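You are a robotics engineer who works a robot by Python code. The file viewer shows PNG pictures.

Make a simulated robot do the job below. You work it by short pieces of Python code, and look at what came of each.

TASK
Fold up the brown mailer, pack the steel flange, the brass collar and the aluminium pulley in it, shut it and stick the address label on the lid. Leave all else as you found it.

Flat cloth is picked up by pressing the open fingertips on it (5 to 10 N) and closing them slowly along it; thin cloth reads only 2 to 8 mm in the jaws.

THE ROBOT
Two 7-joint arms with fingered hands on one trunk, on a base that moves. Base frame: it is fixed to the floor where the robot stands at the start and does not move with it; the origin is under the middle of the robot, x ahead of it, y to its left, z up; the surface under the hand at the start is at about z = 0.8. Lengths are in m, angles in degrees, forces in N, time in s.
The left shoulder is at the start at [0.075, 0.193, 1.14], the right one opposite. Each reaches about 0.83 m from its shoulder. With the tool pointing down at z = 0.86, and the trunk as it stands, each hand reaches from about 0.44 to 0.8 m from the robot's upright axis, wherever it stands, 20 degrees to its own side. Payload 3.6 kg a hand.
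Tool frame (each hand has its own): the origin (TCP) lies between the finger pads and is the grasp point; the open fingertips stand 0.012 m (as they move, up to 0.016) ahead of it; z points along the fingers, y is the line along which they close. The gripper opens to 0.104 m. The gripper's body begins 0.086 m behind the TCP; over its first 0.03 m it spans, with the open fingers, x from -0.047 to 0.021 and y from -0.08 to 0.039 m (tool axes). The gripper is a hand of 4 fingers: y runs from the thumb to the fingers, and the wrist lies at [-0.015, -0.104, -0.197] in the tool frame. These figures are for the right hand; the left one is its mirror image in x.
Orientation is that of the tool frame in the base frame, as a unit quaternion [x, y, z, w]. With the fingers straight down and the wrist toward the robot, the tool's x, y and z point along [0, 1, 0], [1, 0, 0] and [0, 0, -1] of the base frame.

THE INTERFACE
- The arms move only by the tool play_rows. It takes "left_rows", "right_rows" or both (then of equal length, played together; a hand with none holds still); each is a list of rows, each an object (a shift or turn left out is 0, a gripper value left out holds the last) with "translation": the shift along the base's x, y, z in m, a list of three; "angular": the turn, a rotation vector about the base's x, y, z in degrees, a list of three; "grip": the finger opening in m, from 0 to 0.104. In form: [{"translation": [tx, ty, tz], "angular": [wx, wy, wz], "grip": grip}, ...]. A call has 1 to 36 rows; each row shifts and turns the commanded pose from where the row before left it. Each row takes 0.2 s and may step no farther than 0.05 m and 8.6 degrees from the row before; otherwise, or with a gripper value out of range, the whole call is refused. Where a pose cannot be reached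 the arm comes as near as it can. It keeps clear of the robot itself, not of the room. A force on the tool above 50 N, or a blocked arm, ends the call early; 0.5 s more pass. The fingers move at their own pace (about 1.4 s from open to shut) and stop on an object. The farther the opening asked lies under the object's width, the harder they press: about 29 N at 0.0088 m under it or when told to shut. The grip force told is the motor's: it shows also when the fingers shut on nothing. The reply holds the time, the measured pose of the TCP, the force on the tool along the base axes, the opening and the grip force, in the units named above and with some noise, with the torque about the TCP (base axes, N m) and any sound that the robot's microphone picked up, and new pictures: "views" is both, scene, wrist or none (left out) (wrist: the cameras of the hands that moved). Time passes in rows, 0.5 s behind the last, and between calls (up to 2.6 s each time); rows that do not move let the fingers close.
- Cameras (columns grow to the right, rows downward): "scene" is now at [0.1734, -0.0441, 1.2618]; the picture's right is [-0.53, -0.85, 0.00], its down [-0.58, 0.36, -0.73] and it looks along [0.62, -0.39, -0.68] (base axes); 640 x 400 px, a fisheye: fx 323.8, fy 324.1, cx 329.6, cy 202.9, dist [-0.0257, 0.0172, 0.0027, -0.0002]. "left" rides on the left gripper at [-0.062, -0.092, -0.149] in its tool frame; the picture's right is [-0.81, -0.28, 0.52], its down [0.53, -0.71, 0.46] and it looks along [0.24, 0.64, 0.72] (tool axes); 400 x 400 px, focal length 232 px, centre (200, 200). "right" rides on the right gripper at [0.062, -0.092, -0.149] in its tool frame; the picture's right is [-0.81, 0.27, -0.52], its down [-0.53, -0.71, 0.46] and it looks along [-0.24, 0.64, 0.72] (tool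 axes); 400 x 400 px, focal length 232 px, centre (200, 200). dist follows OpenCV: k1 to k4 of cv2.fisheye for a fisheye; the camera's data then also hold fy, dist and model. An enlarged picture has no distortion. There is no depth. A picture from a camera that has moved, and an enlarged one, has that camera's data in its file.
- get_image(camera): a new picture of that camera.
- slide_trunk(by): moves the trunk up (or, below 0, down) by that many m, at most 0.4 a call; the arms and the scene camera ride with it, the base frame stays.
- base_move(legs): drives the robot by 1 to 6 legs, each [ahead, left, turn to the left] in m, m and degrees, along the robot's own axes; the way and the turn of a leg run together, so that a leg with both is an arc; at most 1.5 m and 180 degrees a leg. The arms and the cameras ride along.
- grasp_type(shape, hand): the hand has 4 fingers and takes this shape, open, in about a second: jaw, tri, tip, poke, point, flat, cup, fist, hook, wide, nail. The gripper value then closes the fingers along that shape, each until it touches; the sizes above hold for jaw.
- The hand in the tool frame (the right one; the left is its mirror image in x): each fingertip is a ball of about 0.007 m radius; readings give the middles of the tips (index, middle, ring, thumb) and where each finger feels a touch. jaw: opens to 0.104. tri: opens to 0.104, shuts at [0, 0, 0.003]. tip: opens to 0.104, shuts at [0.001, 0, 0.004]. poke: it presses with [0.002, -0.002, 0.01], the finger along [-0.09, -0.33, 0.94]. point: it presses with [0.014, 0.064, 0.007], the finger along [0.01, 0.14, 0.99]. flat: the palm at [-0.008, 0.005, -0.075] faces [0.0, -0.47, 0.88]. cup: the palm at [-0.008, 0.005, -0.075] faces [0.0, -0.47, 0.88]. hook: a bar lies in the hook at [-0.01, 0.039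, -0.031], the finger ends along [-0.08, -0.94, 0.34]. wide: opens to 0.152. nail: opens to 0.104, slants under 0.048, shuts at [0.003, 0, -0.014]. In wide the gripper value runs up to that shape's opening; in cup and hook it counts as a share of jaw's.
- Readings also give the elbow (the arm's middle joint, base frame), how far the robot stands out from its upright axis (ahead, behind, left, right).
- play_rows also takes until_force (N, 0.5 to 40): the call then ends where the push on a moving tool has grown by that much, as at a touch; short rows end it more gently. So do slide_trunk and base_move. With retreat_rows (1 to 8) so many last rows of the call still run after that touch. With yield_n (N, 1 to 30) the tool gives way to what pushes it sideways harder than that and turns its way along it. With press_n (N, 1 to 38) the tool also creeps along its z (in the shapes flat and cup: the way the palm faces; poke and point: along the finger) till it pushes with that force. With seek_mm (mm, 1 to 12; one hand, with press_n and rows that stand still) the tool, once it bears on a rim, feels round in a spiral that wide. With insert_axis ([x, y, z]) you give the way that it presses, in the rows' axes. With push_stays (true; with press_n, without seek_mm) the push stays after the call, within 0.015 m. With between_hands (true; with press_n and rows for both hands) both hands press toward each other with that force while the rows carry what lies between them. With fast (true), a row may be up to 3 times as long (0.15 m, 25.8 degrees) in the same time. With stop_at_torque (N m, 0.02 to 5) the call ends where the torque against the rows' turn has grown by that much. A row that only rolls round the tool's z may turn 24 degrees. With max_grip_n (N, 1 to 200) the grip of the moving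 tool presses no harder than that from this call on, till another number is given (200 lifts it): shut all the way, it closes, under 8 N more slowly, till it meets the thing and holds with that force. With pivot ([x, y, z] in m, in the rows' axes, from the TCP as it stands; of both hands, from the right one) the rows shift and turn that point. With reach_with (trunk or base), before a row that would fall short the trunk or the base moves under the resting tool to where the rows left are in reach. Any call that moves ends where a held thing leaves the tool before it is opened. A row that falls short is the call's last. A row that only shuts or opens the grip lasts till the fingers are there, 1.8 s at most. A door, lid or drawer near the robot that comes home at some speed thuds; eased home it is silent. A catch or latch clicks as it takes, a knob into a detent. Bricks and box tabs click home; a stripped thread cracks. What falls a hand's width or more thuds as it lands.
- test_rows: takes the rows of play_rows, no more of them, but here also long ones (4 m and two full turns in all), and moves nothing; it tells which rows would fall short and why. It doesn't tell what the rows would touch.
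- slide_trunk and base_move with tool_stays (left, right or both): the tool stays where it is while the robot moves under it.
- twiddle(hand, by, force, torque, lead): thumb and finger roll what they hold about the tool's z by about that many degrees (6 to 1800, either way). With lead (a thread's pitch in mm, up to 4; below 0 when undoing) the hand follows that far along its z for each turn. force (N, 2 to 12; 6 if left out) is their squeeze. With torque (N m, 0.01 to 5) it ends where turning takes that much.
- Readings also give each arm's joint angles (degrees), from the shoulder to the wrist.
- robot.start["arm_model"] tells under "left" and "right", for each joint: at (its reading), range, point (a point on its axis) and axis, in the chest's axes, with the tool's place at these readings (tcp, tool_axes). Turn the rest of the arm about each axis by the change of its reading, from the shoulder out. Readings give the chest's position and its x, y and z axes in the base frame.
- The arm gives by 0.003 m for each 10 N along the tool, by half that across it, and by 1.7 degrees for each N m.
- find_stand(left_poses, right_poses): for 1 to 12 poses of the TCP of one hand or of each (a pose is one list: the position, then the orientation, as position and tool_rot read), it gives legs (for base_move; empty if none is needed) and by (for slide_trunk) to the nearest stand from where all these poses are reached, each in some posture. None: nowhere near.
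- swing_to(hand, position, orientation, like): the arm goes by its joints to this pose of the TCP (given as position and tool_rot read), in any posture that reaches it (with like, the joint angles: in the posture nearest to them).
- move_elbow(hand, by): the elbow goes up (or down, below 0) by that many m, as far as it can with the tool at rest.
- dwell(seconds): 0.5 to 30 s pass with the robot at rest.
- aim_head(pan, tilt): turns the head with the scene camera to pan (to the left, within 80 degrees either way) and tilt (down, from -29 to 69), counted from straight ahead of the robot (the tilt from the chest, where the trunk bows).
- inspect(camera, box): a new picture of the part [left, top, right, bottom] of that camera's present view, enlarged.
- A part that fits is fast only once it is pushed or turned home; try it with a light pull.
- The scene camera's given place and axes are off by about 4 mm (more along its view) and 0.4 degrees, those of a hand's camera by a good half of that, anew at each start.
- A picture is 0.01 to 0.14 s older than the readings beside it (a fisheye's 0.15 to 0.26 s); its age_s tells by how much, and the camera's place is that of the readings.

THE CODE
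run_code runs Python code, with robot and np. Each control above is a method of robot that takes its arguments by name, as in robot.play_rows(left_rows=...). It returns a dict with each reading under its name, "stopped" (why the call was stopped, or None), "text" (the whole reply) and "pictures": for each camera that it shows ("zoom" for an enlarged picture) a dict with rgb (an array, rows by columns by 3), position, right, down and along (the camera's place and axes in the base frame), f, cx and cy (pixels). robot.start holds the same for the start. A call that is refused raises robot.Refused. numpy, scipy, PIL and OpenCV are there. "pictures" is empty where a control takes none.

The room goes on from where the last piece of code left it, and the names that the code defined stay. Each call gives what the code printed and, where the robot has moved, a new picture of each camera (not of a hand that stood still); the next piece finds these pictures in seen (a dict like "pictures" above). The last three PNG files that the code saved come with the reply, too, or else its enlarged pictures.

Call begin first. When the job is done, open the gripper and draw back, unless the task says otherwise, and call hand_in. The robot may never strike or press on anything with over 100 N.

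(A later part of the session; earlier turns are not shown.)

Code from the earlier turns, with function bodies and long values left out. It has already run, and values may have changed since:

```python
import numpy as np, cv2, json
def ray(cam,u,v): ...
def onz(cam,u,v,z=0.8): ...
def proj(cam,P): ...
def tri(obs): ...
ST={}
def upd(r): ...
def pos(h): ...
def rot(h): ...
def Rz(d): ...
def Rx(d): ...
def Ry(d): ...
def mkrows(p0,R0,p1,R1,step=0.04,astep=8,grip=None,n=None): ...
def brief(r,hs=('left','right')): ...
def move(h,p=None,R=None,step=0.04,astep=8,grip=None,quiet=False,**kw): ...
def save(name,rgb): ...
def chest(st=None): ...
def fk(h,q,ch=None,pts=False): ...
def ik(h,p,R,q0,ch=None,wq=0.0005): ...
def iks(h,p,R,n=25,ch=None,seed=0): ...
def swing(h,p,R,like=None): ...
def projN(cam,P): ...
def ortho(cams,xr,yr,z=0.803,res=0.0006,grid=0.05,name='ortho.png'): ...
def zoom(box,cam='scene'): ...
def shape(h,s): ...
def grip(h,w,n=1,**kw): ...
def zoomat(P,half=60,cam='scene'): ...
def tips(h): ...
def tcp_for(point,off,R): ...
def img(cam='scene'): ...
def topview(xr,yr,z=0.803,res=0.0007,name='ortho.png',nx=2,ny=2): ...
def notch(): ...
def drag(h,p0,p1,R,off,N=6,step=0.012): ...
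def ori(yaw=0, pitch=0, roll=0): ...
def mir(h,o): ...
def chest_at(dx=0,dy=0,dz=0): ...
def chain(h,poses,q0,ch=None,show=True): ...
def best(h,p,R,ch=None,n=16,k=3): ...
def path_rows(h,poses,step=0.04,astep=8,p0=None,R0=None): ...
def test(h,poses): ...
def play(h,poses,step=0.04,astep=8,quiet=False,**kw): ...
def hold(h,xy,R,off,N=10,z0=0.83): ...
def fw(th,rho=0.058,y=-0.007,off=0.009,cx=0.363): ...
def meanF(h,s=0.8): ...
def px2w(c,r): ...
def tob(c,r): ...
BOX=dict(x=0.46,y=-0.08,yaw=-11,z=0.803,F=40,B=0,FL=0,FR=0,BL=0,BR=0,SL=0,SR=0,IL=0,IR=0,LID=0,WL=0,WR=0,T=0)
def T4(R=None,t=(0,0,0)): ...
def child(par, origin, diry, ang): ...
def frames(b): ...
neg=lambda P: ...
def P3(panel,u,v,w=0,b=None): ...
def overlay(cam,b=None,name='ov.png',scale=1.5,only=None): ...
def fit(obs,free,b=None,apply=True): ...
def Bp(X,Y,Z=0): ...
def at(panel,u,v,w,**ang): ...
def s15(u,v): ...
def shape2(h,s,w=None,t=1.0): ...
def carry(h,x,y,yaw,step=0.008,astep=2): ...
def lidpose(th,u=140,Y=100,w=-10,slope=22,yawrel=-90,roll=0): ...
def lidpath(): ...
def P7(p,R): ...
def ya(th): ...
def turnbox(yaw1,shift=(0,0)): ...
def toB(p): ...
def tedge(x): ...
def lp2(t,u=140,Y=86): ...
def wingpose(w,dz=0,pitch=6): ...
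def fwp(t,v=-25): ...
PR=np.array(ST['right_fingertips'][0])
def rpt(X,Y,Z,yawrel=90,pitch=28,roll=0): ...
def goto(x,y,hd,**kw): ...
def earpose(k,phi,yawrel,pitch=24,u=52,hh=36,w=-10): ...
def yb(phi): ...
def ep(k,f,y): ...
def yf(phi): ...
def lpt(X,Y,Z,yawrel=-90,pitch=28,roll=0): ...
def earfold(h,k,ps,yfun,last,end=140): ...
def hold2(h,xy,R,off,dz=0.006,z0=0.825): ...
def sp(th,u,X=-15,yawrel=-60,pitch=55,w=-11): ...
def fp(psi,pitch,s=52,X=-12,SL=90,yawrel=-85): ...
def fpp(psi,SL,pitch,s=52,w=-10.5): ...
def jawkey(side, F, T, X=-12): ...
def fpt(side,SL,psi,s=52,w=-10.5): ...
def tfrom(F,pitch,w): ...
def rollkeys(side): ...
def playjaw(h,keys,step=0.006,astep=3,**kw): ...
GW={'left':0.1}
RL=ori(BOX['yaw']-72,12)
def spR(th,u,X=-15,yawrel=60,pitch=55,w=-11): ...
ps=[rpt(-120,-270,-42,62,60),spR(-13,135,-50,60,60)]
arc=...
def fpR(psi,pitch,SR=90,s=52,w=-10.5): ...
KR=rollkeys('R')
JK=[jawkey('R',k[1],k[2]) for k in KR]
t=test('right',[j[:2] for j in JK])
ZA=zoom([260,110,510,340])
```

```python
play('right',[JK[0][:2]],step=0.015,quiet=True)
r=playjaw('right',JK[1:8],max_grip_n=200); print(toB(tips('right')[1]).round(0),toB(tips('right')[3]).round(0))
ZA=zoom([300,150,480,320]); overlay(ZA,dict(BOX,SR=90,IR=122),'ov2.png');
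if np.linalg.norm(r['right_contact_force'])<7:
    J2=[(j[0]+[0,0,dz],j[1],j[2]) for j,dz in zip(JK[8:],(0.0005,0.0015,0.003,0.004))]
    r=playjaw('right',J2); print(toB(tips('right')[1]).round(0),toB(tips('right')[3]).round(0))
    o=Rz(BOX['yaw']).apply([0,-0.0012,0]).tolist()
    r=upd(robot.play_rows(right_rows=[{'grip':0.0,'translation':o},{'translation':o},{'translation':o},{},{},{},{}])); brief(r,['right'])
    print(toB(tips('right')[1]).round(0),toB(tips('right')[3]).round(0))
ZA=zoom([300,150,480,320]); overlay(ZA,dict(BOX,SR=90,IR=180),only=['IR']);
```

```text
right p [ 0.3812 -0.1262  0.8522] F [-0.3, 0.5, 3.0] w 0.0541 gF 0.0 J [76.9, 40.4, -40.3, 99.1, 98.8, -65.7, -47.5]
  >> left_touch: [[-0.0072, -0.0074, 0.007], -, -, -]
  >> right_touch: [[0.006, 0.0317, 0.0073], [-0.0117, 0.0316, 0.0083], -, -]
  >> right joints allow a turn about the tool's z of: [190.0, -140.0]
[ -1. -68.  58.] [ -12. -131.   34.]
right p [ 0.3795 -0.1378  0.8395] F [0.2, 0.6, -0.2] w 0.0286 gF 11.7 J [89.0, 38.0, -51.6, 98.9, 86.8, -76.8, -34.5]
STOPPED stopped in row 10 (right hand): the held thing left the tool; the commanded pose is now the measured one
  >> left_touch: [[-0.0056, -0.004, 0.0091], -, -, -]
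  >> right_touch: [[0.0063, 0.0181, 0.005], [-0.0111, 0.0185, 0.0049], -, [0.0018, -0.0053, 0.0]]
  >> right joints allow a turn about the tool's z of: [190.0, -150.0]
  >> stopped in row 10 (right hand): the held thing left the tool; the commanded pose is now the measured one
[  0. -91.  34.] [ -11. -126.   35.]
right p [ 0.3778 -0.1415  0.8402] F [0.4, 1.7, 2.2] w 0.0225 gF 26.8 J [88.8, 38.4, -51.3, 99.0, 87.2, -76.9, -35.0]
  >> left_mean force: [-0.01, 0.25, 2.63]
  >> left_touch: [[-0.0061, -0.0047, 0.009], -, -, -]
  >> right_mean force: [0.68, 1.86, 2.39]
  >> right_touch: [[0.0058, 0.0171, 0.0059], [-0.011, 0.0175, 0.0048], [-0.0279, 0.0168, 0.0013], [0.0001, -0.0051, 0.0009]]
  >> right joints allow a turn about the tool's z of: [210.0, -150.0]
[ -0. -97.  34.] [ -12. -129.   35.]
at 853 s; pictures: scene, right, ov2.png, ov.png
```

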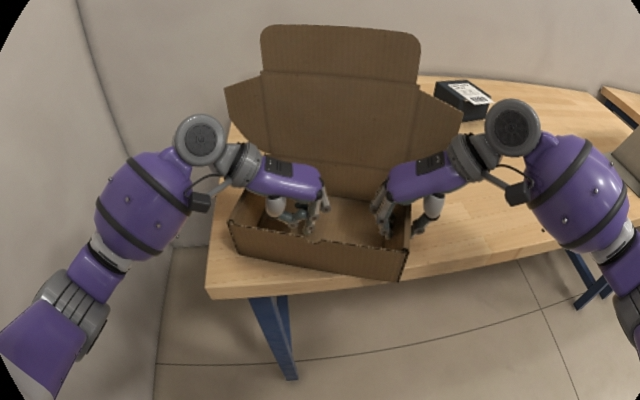

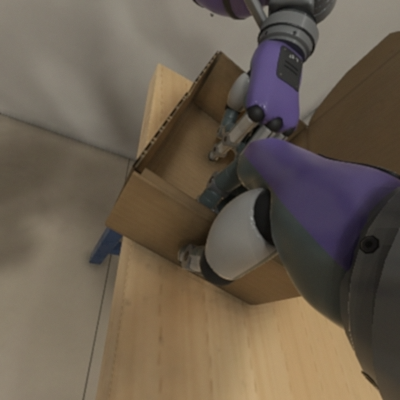

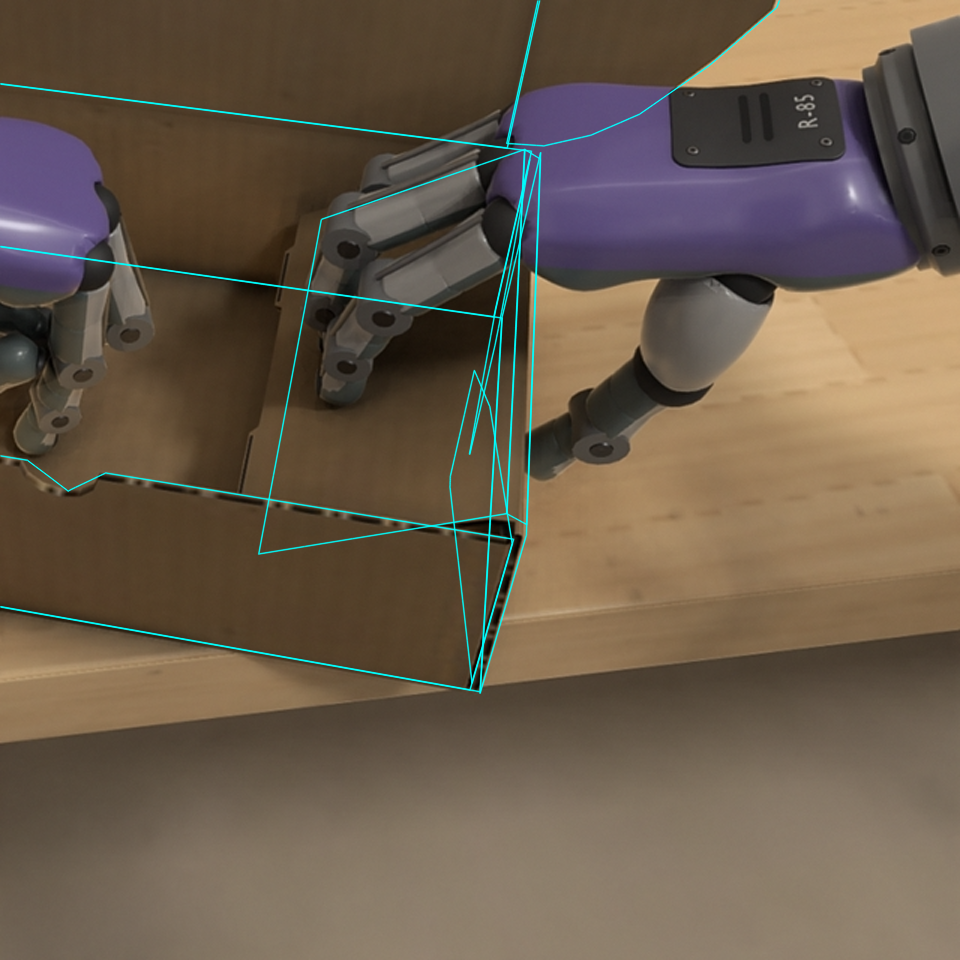

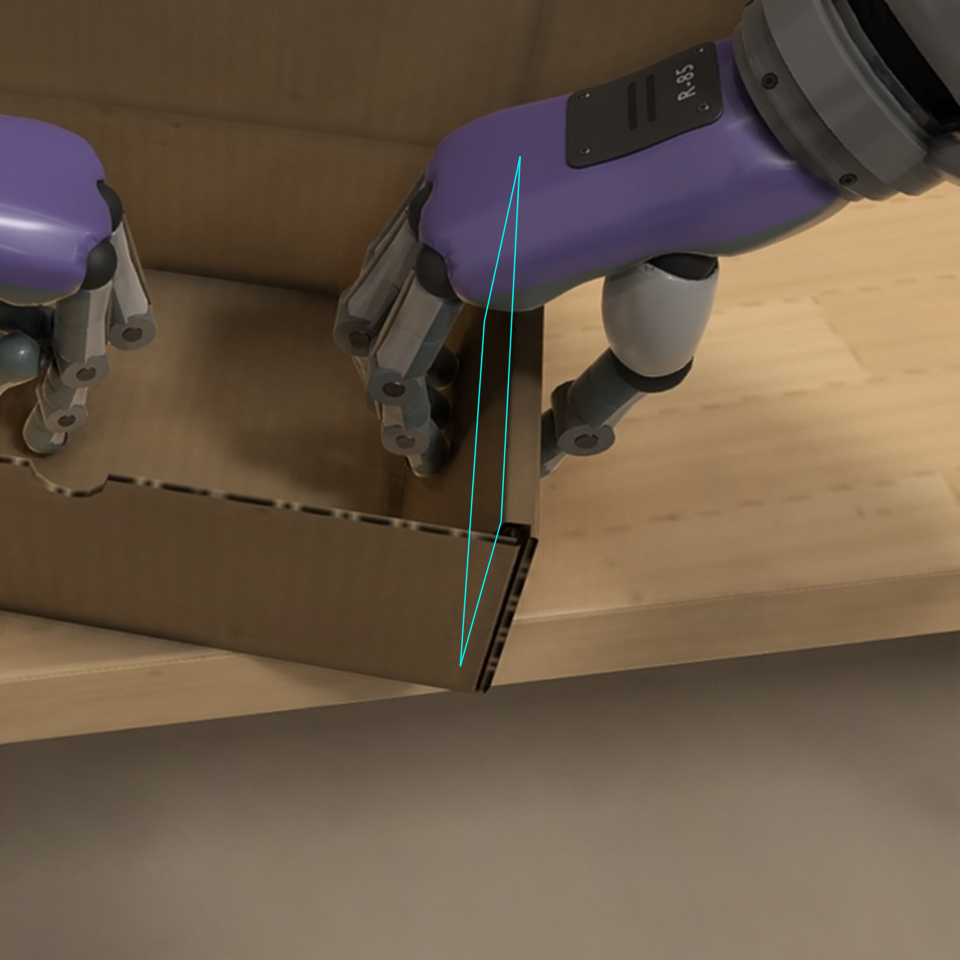

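```python
for i in range(3):
    o=Rz(BOX['yaw']).apply([0,-0.0012,0.001]).tolist()
    r=upd(robot.play_rows(right_rows=[{'translation':o},{'translation':o},{},{},{}])); brief(r,['right'])
    print(toB(tips('right')[1]).round(0),toB(tips('right')[3]).round(0))
    if r['right_grip_width']<0.012 or 'heard' in r['text']: break
ZA=zoom([300,150,480,320]); overlay(ZA,dict(BOX,SR=90,IR=180),only=['IR']);
```

```text
right p [ 0.3769 -0.1431  0.8398] F [-1.2, -0.6, -2.0] w 0.0157 gF 29.0 J [88.7, 38.8, -51.1, 99.0, 87.4, -77.0, -35.2]
  >> left_mean force: [-0.42, 0.92, 3.57]
  >> left_touch: [[-0.0057, -0.0045, 0.0086], -, -, -]
  >> right_mean force: [-0.5, -0.64, -1.63]
  >> right_touch: [[0.0063, 0.0116, 0.0022], [-0.0103, 0.0107, 0.0024], [-0.0262, 0.0108, -0.0013], [0.0017, 0.0023, -0.0001]]
  >> right joints allow a turn about the tool's z of: [190.0, -150.0]
[  -2. -105.   35.] [ -14. -124.   37.]
right p [ 0.3769 -0.1459  0.8432] F [-0.7, 2.1, -2.7] w 0.0149 gF 29.6 J [88.8, 39.1, -50.9, 99.2, 87.7, -77.4, -35.3]
  >> left_mean force: [-0.59, -0.25, 5.53]
  >> left_touch: [[-0.0054, -0.0044, 0.0079], -, -, -]
  >> right_mean force: [0.07, 1.46, -2.95]
  >> right_touch: [[0.0047, 0.0115, 0.0036], [-0.0109, 0.0105, 0.0029], [-0.0267, 0.0118, -0.0015], [-0.0002, 0.002, -0.0001]]
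  >> right joints allow a turn about the tool's z of: [210.0, -150.0]
[  -0. -107.   37.] [ -10. -127.   40.]
right p [ 0.3746 -0.1476  0.8435] F [0.7, 3.7, -3.4] w 0.0138 gF 28.7 J [88.9, 39.2, -50.8, 99.2, 87.9, -77.5, -35.3]
  >> left_mean force: [-0.83, -1.98, 6.19]
  >> left_touch: [[-0.0057, -0.0046, 0.0089], -, -, -]
  >> right_mean force: [0.93, 3.82, -3.62]
  >> right_touch: [[0.0048, 0.0125, 0.0028], [-0.0107, 0.0116, 0.0025], [-0.0264, 0.0123, -0.0008], [-0.0002, 0.0011, -0.0005]]
  >> right joints allow a turn about the tool's z of: [180.0, -150.0]
[  -2. -110.   38.] [ -12. -128.   40.]
at 859 s; pictures: scene, right, ov.png
```

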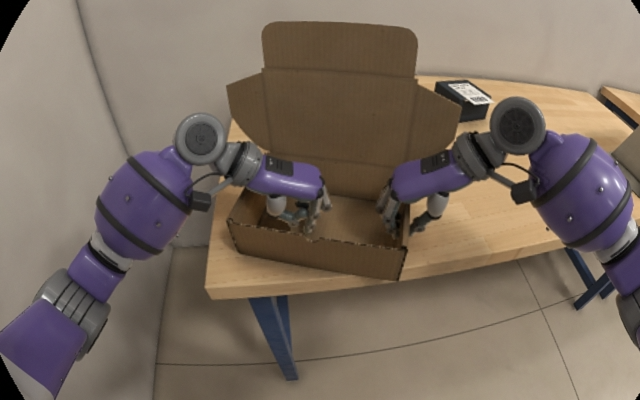

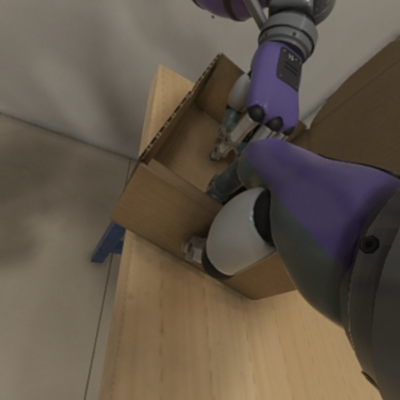

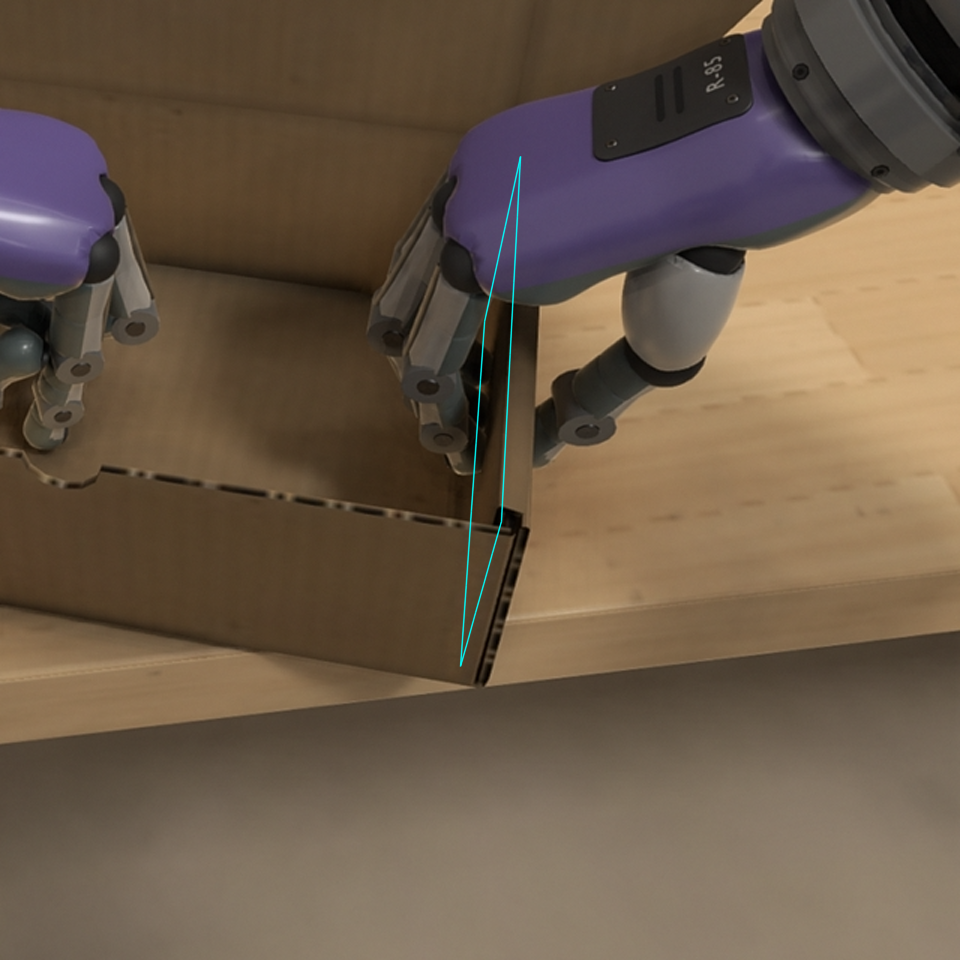

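```python
o=Rz(BOX['yaw']).apply([0,0.0003,-0.0013]).tolist()
r=upd(robot.play_rows(right_rows=[{'translation':o}]*3+[{}]*5)); brief(r,['right'])
r=upd(robot.play_rows(right_rows=[{'grip':0.018},{},{}])); brief(r,['right'])
r=upd(robot.play_rows(right_rows=[{'grip':0.026},{},{}])); brief(r,['right'])
ZA=zoom([300,150,480,320]); overlay(ZA,dict(BOX,SR=90,IR=180),only=['IR']);
save('l.png',zoom([120,60,300,240],'left')['rgb'])
```

```text
right p [ 0.3768 -0.1474  0.8401] F [0.4, 0.3, -1.9] w 0.0134 gF 28.7 J [88.6, 39.2, -50.9, 99.0, 87.7, -77.2, -35.6]
  >> left_mean force: [0.19, -1.1, 3.18]
  >> left_touch: [[-0.0068, -0.0055, 0.0078], -, -, -]
  >> right_mean force: [-0.43, 1.11, -1.72]
  >> right_touch: [[0.0045, 0.0109, 0.003], [-0.0115, 0.0113, 0.0028], [-0.0271, 0.0108, -0.0012], [-0.0001, 0.0025, 0.0006]]
  >> right joints allow a turn about the tool's z of: [190.0, -150.0]
right p [ 0.3769 -0.1472  0.8406] F [0.1, 1.4, -0.8] w 0.0183 gF 0.1 J [88.6, 39.2, -50.9, 99.1, 87.6, -77.2, -35.4]
  >> left_mean force: [-0.59, -0.48, 2.76]
  >> left_touch: [[-0.0061, -0.0057, 0.0081], -, -, -]
  >> right_mean force: [0.06, 0.4, -0.75]
  >> right_touch: [[0.0063, 0.0115, 0.0035], [-0.0113, 0.0113, 0.0034], [-0.0278, 0.0106, 0.0], [-0.0002, 0.0009, -0.0002]]
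  >> right joints allow a turn about the tool's z of: [190.0, -150.0]
  >> heard: click, click
right p [ 0.3765 -0.1469  0.8418] F [0.7, 0.0, 0.4] w 0.0273 gF 0.0 J [88.6, 39.2, -50.9, 99.2, 87.6, -77.2, -35.3]
  >> left_mean force: [-0.5, 0.35, 3.09]
  >> left_touch: [[-0.0056, -0.0054, 0.0079], -, -, -]
  >> right_mean force: [0.14, 0.49, -0.02]
  >> right joints allow a turn about the tool's z of: [190.0, -150.0]
at 863 s; pictures: scene, right, ov.png, l.png
```

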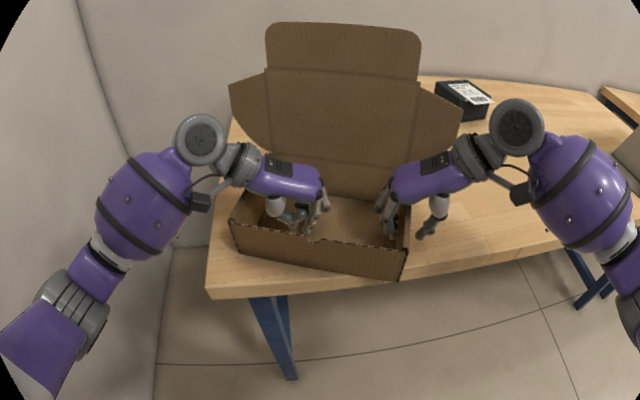

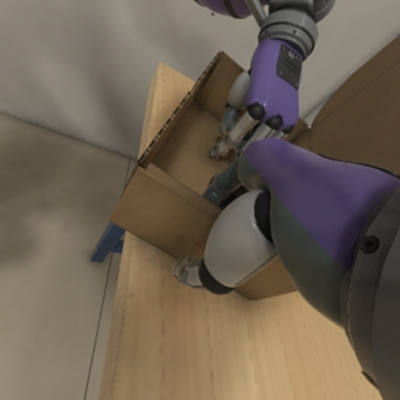

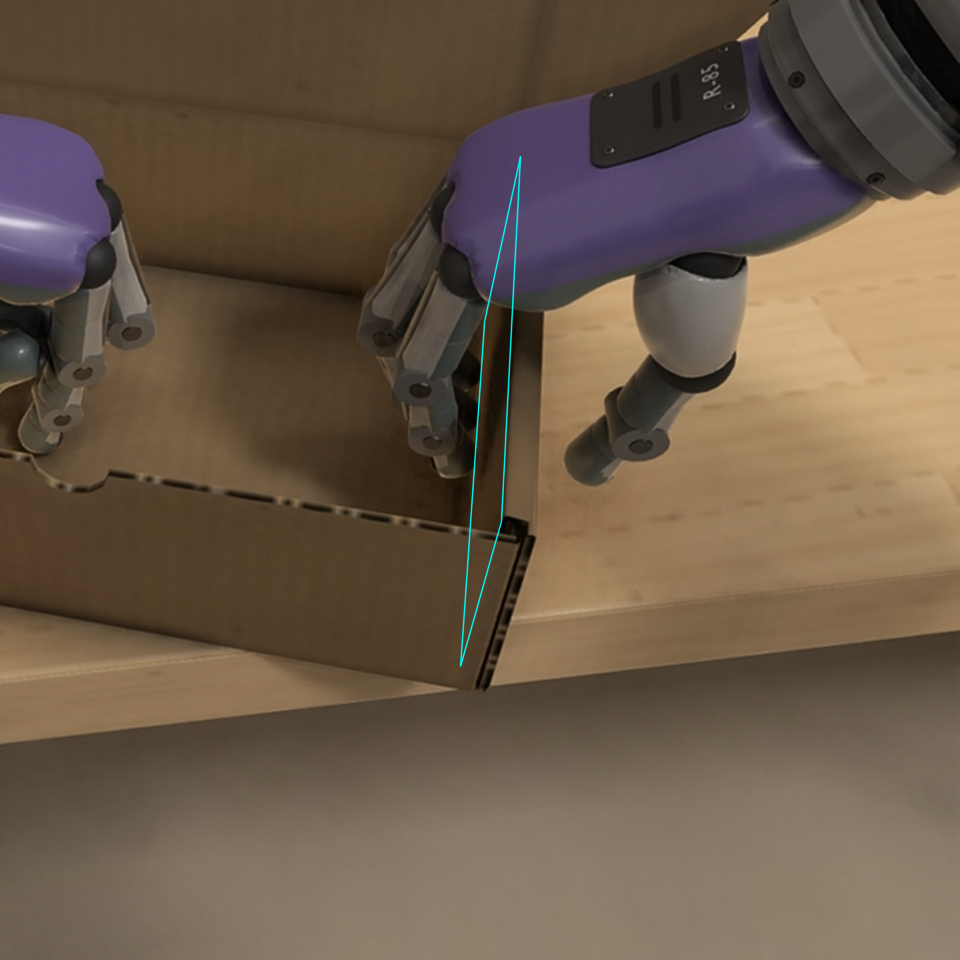

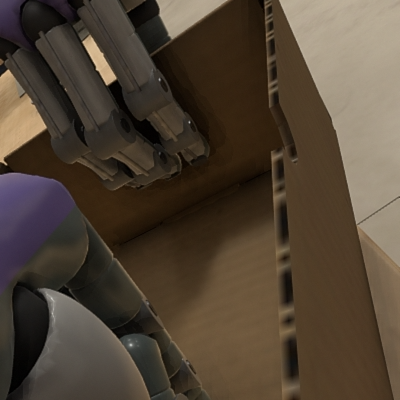

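```python
BOX.update(SR=90,IR=180,FR=90,BR=90)
play('left',[(pos('left')+[0,0,0.012],RL),(pos('left')+[-0.01,0,0.13],RL)],quiet=True)
RL=ori(BOX['yaw']-90,0)
shape2('left','jaw',0.104,t=1.2); grip('left',0.04)
ps=[(Bp(-20,119,120),RL),(Bp(-20,119,45),RL)]
t=test('left',ps)
if 'every row' in t:
    play('left',ps,step=0.02,quiet=True)
    move('right',Bp(-12,-122,42),ori(BOX['yaw']+90,0),step=0.004,quiet=True)
    r=upd(robot.play_rows(left_rows=[{'grip':0.0},{}],right_rows=[{'grip':0.0},{}],max_grip_n=12)); brief(r)
    up=[{'translation':[0,0,0.004]}]*3
    r=upd(robot.play_rows(left_rows=up,right_rows=up)); brief(r)
```

```text
left jaw 0.1 [[-0.0057, 0.0589, 0.0033], [0.0108, 0.0587, 0.004], [0.027, 0.0585, 0.0008], [-0.0001, -0.0605, 0.0012]]
every row is in reach
left fingertips at the last pose, as now bent (base frame): [[0.423, 0.065, 0.842], [0.439, 0.059, 0.842], [0.455, 0.053, 0.846], [0.445, 0.115, 0.843]]
left p [0.4358 0.0893 0.8461] F [-0.6, 0.2, -0.2] w 0.0069 gF 11.8 J [86.1, 38.6, -38.3, 85.8, 92.4, -94.6, -61.0]
right p [ 0.3764 -0.1431  0.844 ] F [0.4, -0.9, -0.4] w 0.0025 gF 11.8 J [89.2, 38.9, -51.1, 99.8, 87.0, -77.6, -34.5]
  >> left_mean force: [-0.04, -0.28, 0.16]
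  >> left_touch: [[-0.0057, 0.0078, 0.0027], [0.0111, 0.0071, 0.0038], [0.0265, 0.0075, 0.0004], [0.0002, -0.0024, 0.0032]]
  >> right_mean force: [0.27, 0.33, 0.17]
  >> right_touch: [[0.0044, 0.0014, 0.0041], [-0.0117, 0.002, 0.0033], [-0.0266, 0.0021, 0.0004], [-0.0006, -0.0085, 0.0029]]
  >> left joints allow a turn about the tool's z of: [120.0, -210.0]
  >> right joints allow a turn about the tool's z of: [180.0, -150.0]
left p [0.4359 0.0892 0.857 ] F [1.0, 0.4, -0.7] w 0.007 gF 12.1 J [87.3, 38.5, -38.0, 86.1, 92.9, -95.7, -59.8]
right p [ 0.3759 -0.1442  0.8551] F [0.1, -0.4, -1.2] w 0.0024 gF 12.3 J [90.3, 38.9, -50.6, 100.1, 87.6, -78.7, -33.7]
  >> left_touch: [[-0.0061, 0.0072, 0.0025], [0.0109, 0.0072, 0.0037], [0.0264, 0.0067, 0.0], [-0.0003, -0.0021, 0.0029]]
  >> right_touch: [[0.0049, 0.0018, 0.0041], [-0.0127, 0.0015, 0.0039], [-0.0277, 0.0021, -0.0004], [-0.0002, -0.0081, 0.003]]
  >> left joints allow a turn about the tool's z of: [120.0, -210.0]
  >> right joints allow a turn about the tool's z of: [180.0, -150.0]
at 875 s; pictures: scene, right, left
```

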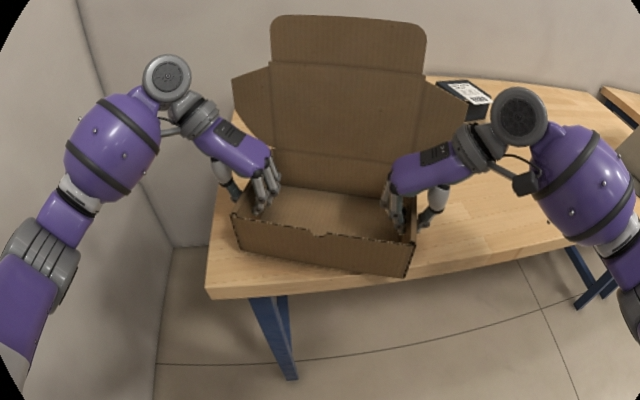

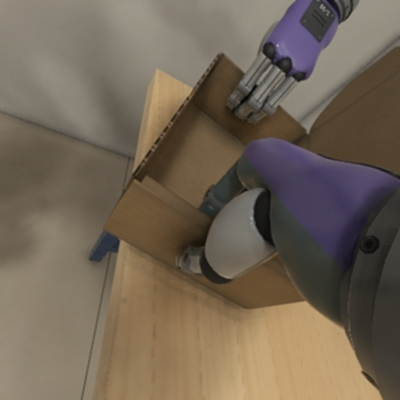

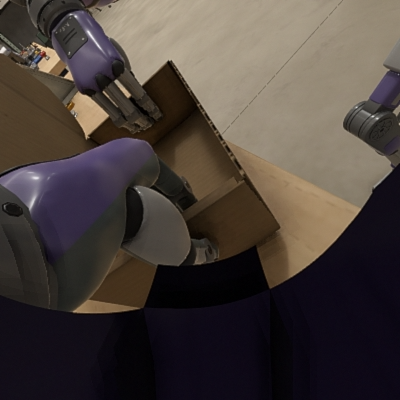

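```python
c0=(pos('left')+pos('right'))/2; h0=ST['robot x, y, heading'][2]
goto(-0.02,-0.27,7.5)
dn=[{'translation':[0,0,-0.002]}]*10
r=upd(robot.play_rows(left_rows=dn,right_rows=dn,until_force=2)); brief(r)
r=upd(robot.play_rows(left_rows=[{'grip':0.035}],right_rows=[{'grip':0.035}],max_grip_n=200))
c1=(pos('left')+pos('right'))/2; dh=ST['robot x, y, heading'][2]-h0
c=Rz(dh).apply(np.array([BOX['x'],BOX['y'],0])-c0)+c1; BOX.update(x=c[0],y=c[1],yaw=BOX['yaw']+dh); print(BOX['x'],BOX['y'],BOX['yaw'])
up=[{'translation':[0,0,0.02]}]*4
r=upd(robot.play_rows(left_rows=up+[{'translation':[-0.02,0.03,0.01]}]*4,right_rows=up+[{'translation':[-0.02,-0.03,0.01]}]*4)); brief(r)
upd(robot.aim_head(pan=-5,tilt=42))
ZA=zoom([150,30,480,340]); overlay(ZA);
```

```text
base [-0.0185, -0.2717, 8.0] None [0.608, 0.28, 0.451, 0.449]
left p [ 0.4784 -0.0353  0.8463] F [0.7, -0.7, 0.6] w 0.006 gF 12.4 J [86.0, 38.5, -38.2, 85.9, 92.2, -94.6, -60.9]
right p [ 0.4935 -0.2766  0.8448] F [-0.1, -0.1, 1.0] w 0.0023 gF 11.8 J [89.0, 38.9, -50.9, 100.0, 86.8, -77.6, -34.4]
STOPPED stopped in row 8 (right hand): the force on the tool changed by as much as was asked; the commanded pose now lies on the row's line, as far along as the tool got
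  >> left_touch: [[-0.006, 0.0076, 0.0028], [0.0111, 0.0067, 0.0046], [0.0284, 0.0061, 0.0001], [0.0002, -0.0027, 0.0033]]
  >> right_touch: [[0.005, 0.0015, 0.0045], [-0.0106, 0.0023, 0.0047], [-0.028, 0.0024, -0.0002], [-0.0008, -0.0078, 0.0026]]
  >> left joints allow a turn about the tool's z of: [120.0, -210.0]
  >> right joints allow a turn about the tool's z of: [180.0, -150.0]
  >> stopped in row 8 (right hand): the force on the tool changed by as much as was asked; the commanded pose now lies on the row's line, as far along as the tool got
0.5033344474153195 -0.15378111236806988 1.4294197348556885
left p [0.3973 0.0836 0.9677] F [-0.6, -1.0, 0.2] w 0.0335 gF 0.0 J [94.0, 60.2, -33.8, 91.0, 112.5, -105.9, -61.9]
right p [ 0.414  -0.3951  0.9637] F [-1.0, 0.8, 0.0] w 0.0313 gF 0.1 J [88.9, 62.7, -33.6, 119.6, 108.4, -86.8, -30.0]
  >> left joints allow a turn about the tool's z of: [110.0, -230.0]
  >> right joints allow a turn about the tool's z of: [70.0, -160.0]
at 886 s; pictures: scene, right, left, ov.png
```

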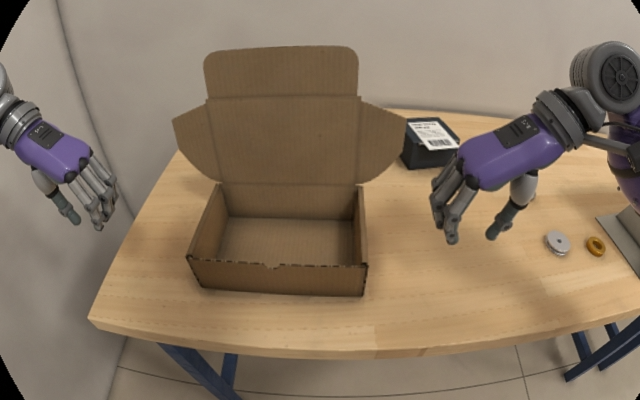

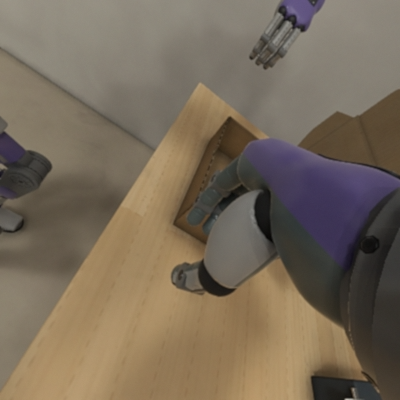

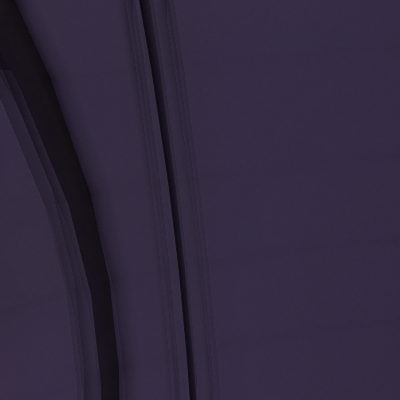

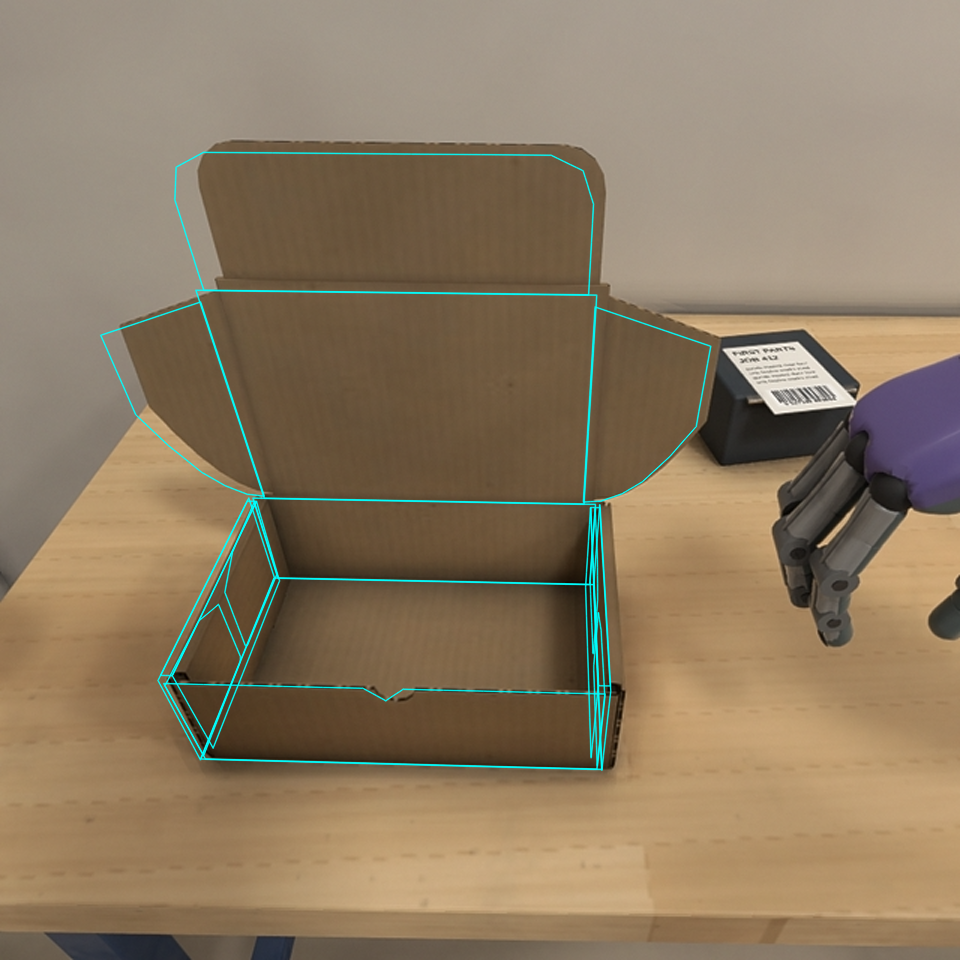

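```python
fit([(ZA,('LID',154,112.5),s15(215,278)),(ZA,('LID',154,-112.5),s15(609,284)),(ZA,('WL',68.5,-123.5),s15(120,325)),(ZA,('WR',68.5,123.5),s15(719,338)),(ZA,('F',66,0),s15(394,700)),(ZA,('F',77,120.5),s15(613,693)),(ZA,('F',77,-120.5),s15(174,684)),(ZA,('base',79.5,114),s15(287,579)),(ZA,('SR',0,-80),s15(612,768)),(ZA,('B',78.5,-120.5),s15(608,503))],['x','y','yaw','B','LID','F'])
move('left',[0.33,0.22,1.0],ori(-30,10))
move('right',[0.45,-0.45,1.0],ori(20,0))
goto(0.0,-0.44,0)
shape2('right','tri',0.08)
upd(robot.aim_head(pan=-25,tilt=42))
S=img(); print(ST['right_position'],ST['right_elbow'])
o=topview((0.38,0.9),(-0.95,-0.35),z=0.812,res=0.0006)
```

```text
{'x': 0.5034, 'y': -0.1597, 'yaw': 1.2944, 'B': 88.7247, 'LID': -1.5892, 'F': 89.1248} res [ 0.3  0.8 -1.9  0.1 -0.1  0.7 -0.9 -0.8  1.   0.2  1.4  0.7 -0.1 -0.9  4.5 -0.9 -0.8  1.6 -2.9  0.2]
left p [0.3326 0.2204 0.9974] F [0.0, -0.4, 0.8] w 0.0334 gF 0.1 J [77.4, 110.8, -44.0, 102.0, 140.4, -55.6, -52.3]
  >> left joints allow a turn about the tool's z of: [60.0, -50.0]
   err [ 0.0026  0.0004 -0.0026] 0.3
right p [ 0.4485 -0.4508  1.0002] F [-0.3, -0.5, 0.4] w 0.0313 gF 0.0 J [96.6, 73.2, -35.1, 133.1, 79.0, -89.3, 41.7]
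  >> right joints allow a turn about the tool's z of: [130.0, -210.0]
   err [-0.0015 -0.0008  0.0002] 0.4
base [-0.0025, -0.4423, 0.3] None [0.504, 0.28, 0.613, 0.56]
right tri 0.078 [[0.0089, 0.048, 0.0041], [-0.0095, 0.0471, 0.0037], [-0.0254, -0.0072, -0.0554], [0.0, -0.0476, 0.0034]]
[0.4393, -0.6807, 1.0002] [0.1928, -0.9281, 1.0606]
at 898 s; pictures: scene, right, left, ortho.png
```

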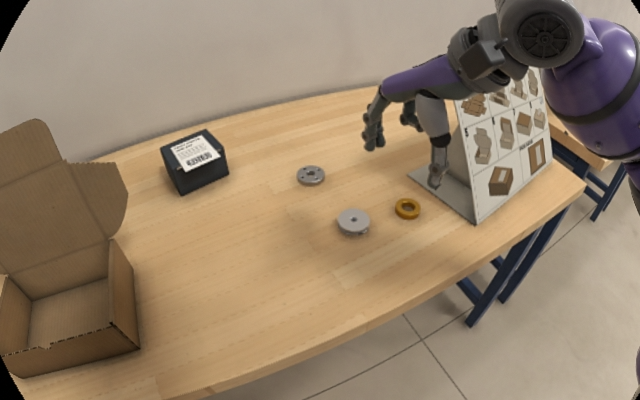

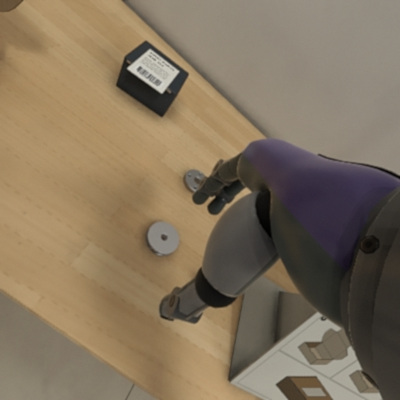

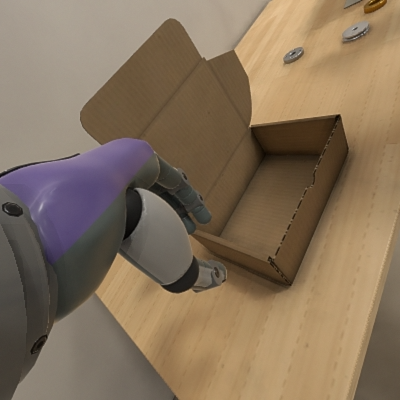

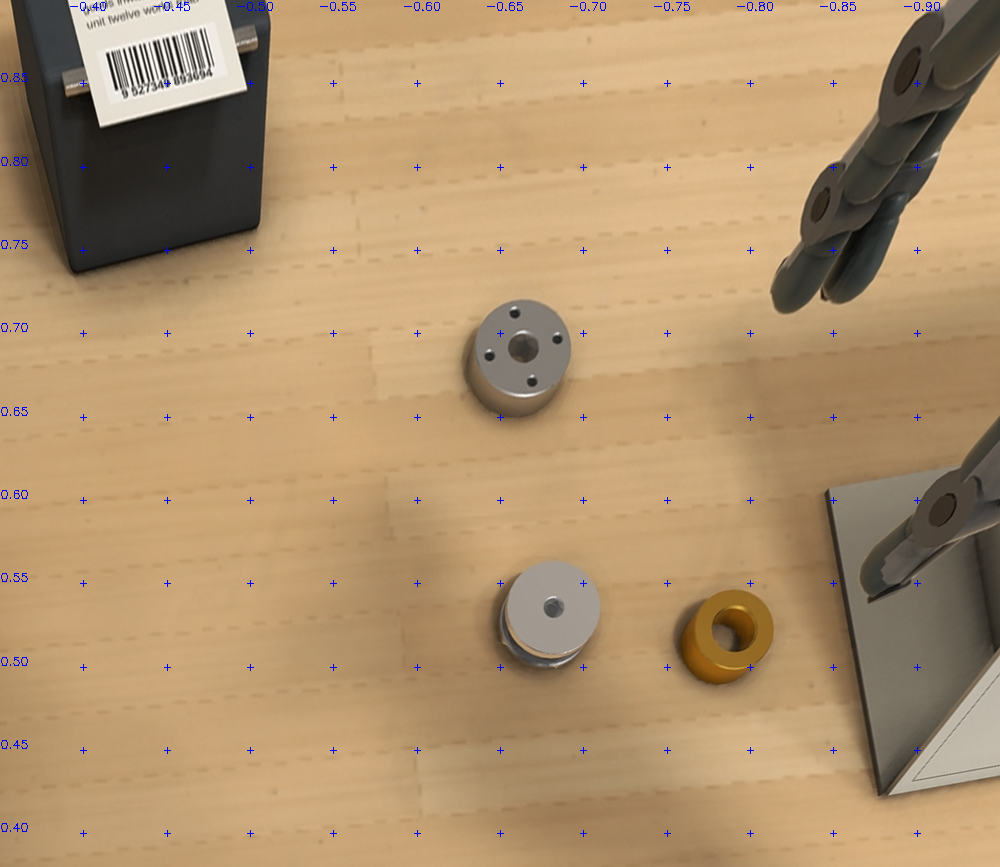

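```python
FLG=np.array([0.6915,-0.6635]); PUL=np.array([0.5355,-0.682]); COL=np.array([0.5225,-0.790])
R=ori(0)
ps=[(np.r_[0.58,-0.62,0.96],R),(np.r_[FLG,0.88],R),(np.r_[FLG,0.812],R)]
t=test('right',ps); chain('right',ps,ST['right_joint angles'])
def circ(cam,c,r,z,name):
    im=np.ascontiguousarray(cam['rgb']).astype(np.uint8).copy(); a=np.linspace(0,2*np.pi,60)
    u,v=projN(cam,np.c_[c[0]+r*np.cos(a),c[1]+r*np.sin(a),np.full(60,z)]); cv2.polylines(im,[np.round(np.c_[u,v]*8).astype(np.int32)],True,(0,255,255),1,cv2.LINE_AA,3); save(name,im)
if 'every row' in t:
    play('right',ps[:2])
    circ(zoomat(np.r_[FLG,0.811],60,'right'),FLG,0.0285,0.811,'c.png')
```

```text
every row is in reach
right fingertips at the last pose, as now bent (base frame): [[0.738, -0.655, 0.808], [0.738, -0.673, 0.808], [0.684, -0.689, 0.867], [0.643, -0.664, 0.809]]
0 [119.  51. -72. 108.  61. -84.  56.] e 0.0000 0.0 mg 31 elbow [ 0.3  -0.86  1.08] wrist [ 0.48 -0.63  1.16]
1 [117.  42. -81.  77.  61. -63.  40.] e 0.0000 0.0 mg 52 elbow [ 0.33 -0.82  1.06] wrist [ 0.59 -0.68  1.08]
2 [111.  41. -85.  75.  58. -55.  43.] e 0.0000 0.0 mg 59 elbow [ 0.33 -0.82  1.04] wrist [ 0.59 -0.68  1.01]
right p [ 0.6906 -0.6652  0.8791] F [0.4, 0.3, -0.3] w 0.0779 gF 0.0 J [99.7, 36.7, -53.2, 76.2, 47.8, -73.9, 30.1]
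  >> right joints allow a turn about the tool's z of: [90.0, -60.0]
   err [-0.0009 -0.0017 -0.0009] 0.3
at 900 s; pictures: scene, right, c.png
```

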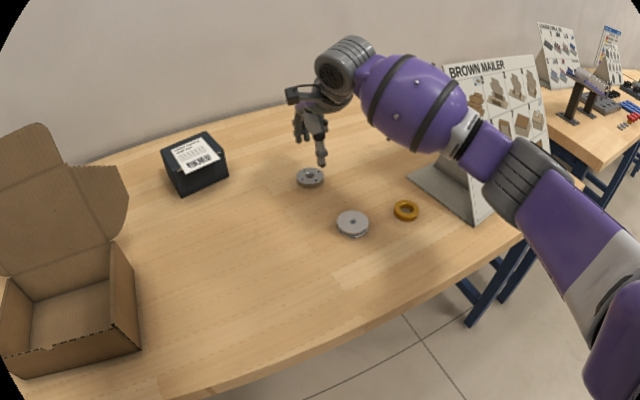

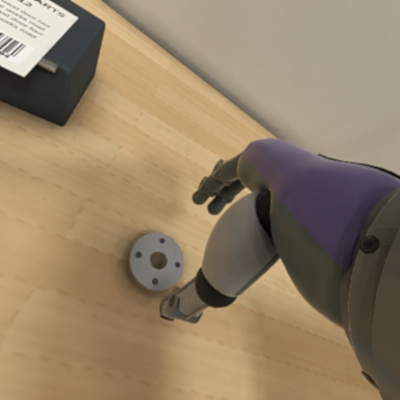

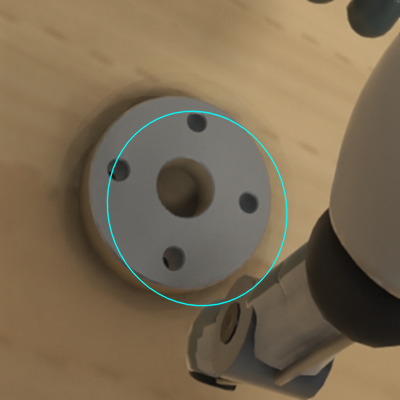

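```python
H=zoomat(np.r_[FLG,0.811],60,'right'); Sz=zoomat(np.r_[FLG,0.811],30,'scene')
save('a.png',np.hstack([cv2.resize(H['rgb'],(640,640)),Sz['rgb']])); print(H['rgb'].shape,Sz['rgb'].shape)
print(onz(H,185,187,0.811),onz(H,185,187,0.813))
```

```text
(400, 400, 3) (640, 640, 3)
[ 0.6931 -0.6568  0.811 ] [ 0.6922 -0.6563  0.813 ]
at 900 s; pictures: a.png
```

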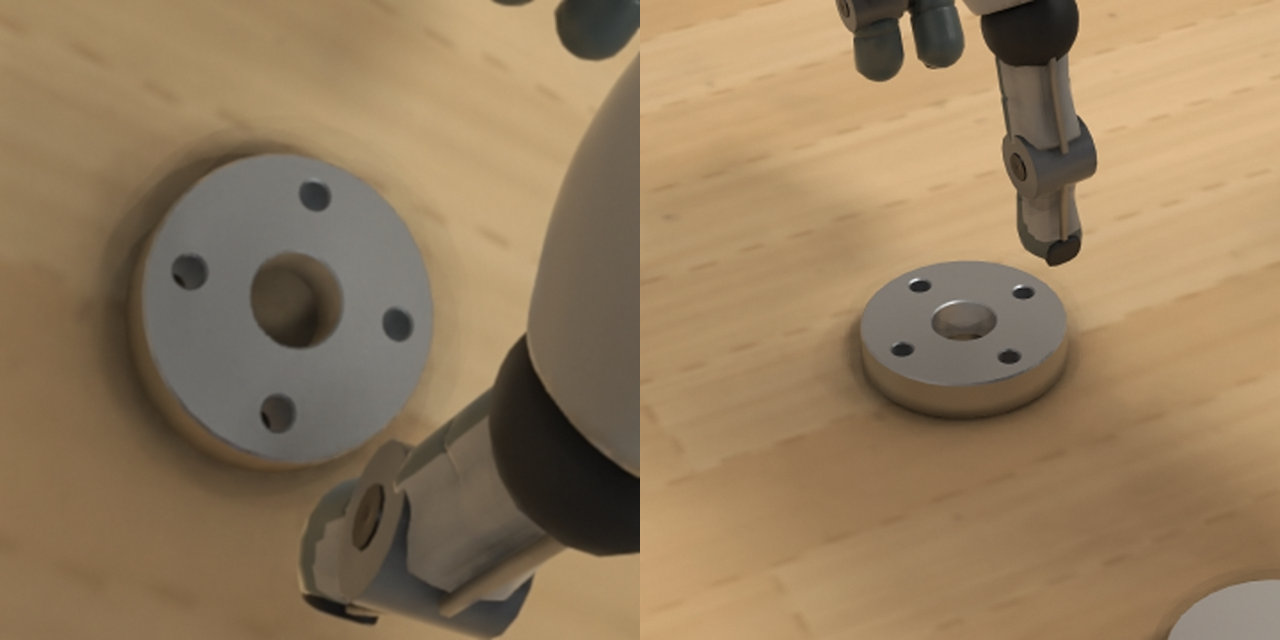

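```python
T=tips('right')
print('scene',[proj(Sz,p).round(0) for p in T]); print('hand',[(proj(H,p)*1.6).round(0) for p in T])
print(Sz['f'],np.linalg.norm(T[3]-Sz['position']),H['f']*1.6,np.linalg.norm(T[3]-H['position']))
print(tri([(H,185,187),(Sz,324,320)]))
```

```text
scene [array([228.,  52.]), array([292.,  36.]), array([421., -85.]), array([397., 221.])]
hand [array([537., -33.]), array([626.,  23.]), array([932., 227.]), array([396., 552.])]
2387.5 0.6003611567249239 1239.3600000000001 0.1680997738993886
(array([ 0.6919, -0.6596,  0.8123]), [array([8.1, 6.9]), array([-11. ,   2.3])])
at 900 s; pictures: none, as the robot has not moved
```

```python
def pick(c,R,w,N=15):
    grip('right',w,max_grip_n=N)
    move('right',np.r_[c,0.84],R,quiet=True); move('right',np.r_[c,0.822],R,step=0.01,quiet=True)
    r=upd(robot.play_rows(right_rows=[{'translation':[0,0,-0.0015]}]*10,until_force=1.5)); print('touch',pos('right'),r.get('right_touch'),bool(r['stopped']))
    upd(robot.play_rows(right_rows=[{'translation':[0,0,0.0012]}]))
    r=upd(robot.play_rows(right_rows=[{'grip':0.0},{},{}],max_grip_n=N)); brief(r,['right'])
    r=upd(robot.play_rows(right_rows=[{'translation':[0,0,0.005]}]*4+[{}]*3)); brief(r,['right'])
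FLG=np.array([0.6925,-0.661])
pick(FLG,ori(0),0.078,18)
save('a.png',zoomat(pos('right'),35,'scene')['rgb'])
```

```text
touch [ 0.6918 -0.6598  0.8118] [None, [-0.0084, 0.0457, 0.0117], None, None] True
right p [ 0.692  -0.6596  0.8122] F [0.9, -0.4, -0.3] w 0.0483 gF 18.2 J [94.4, 35.9, -56.3, 74.5, 43.8, -66.2, 32.6]
  >> left_mean force: [-0.1, -0.25, -0.18]
  >> right_mean force: [-0.02, -0.1, 0.07]
  >> right_touch: [[0.0077, 0.0291, 0.0045], [-0.0068, 0.0297, 0.0032], -, [0.0, -0.0278, 0.0028]]
  >> right joints allow a turn about the tool's z of: [80.0, -60.0]
right p [ 0.6907 -0.6591  0.8324] F [0.4, -0.3, -2.2] w 0.0482 gF 17.8 J [96.0, 36.1, -55.5, 75.5, 44.6, -68.7, 32.3]
  >> left_mean force: [-0.17, 0.08, 0.12]
  >> right_mean force: [-0.65, -0.61, -2.27]
  >> right_touch: [[0.0084, 0.0295, 0.004], [-0.0071, 0.0292, 0.004], -, [-0.0001, -0.028, 0.0026]]
  >> right joints allow a turn about the tool's z of: [80.0, -60.0]
at 909 s; pictures: scene, right, a.png
```

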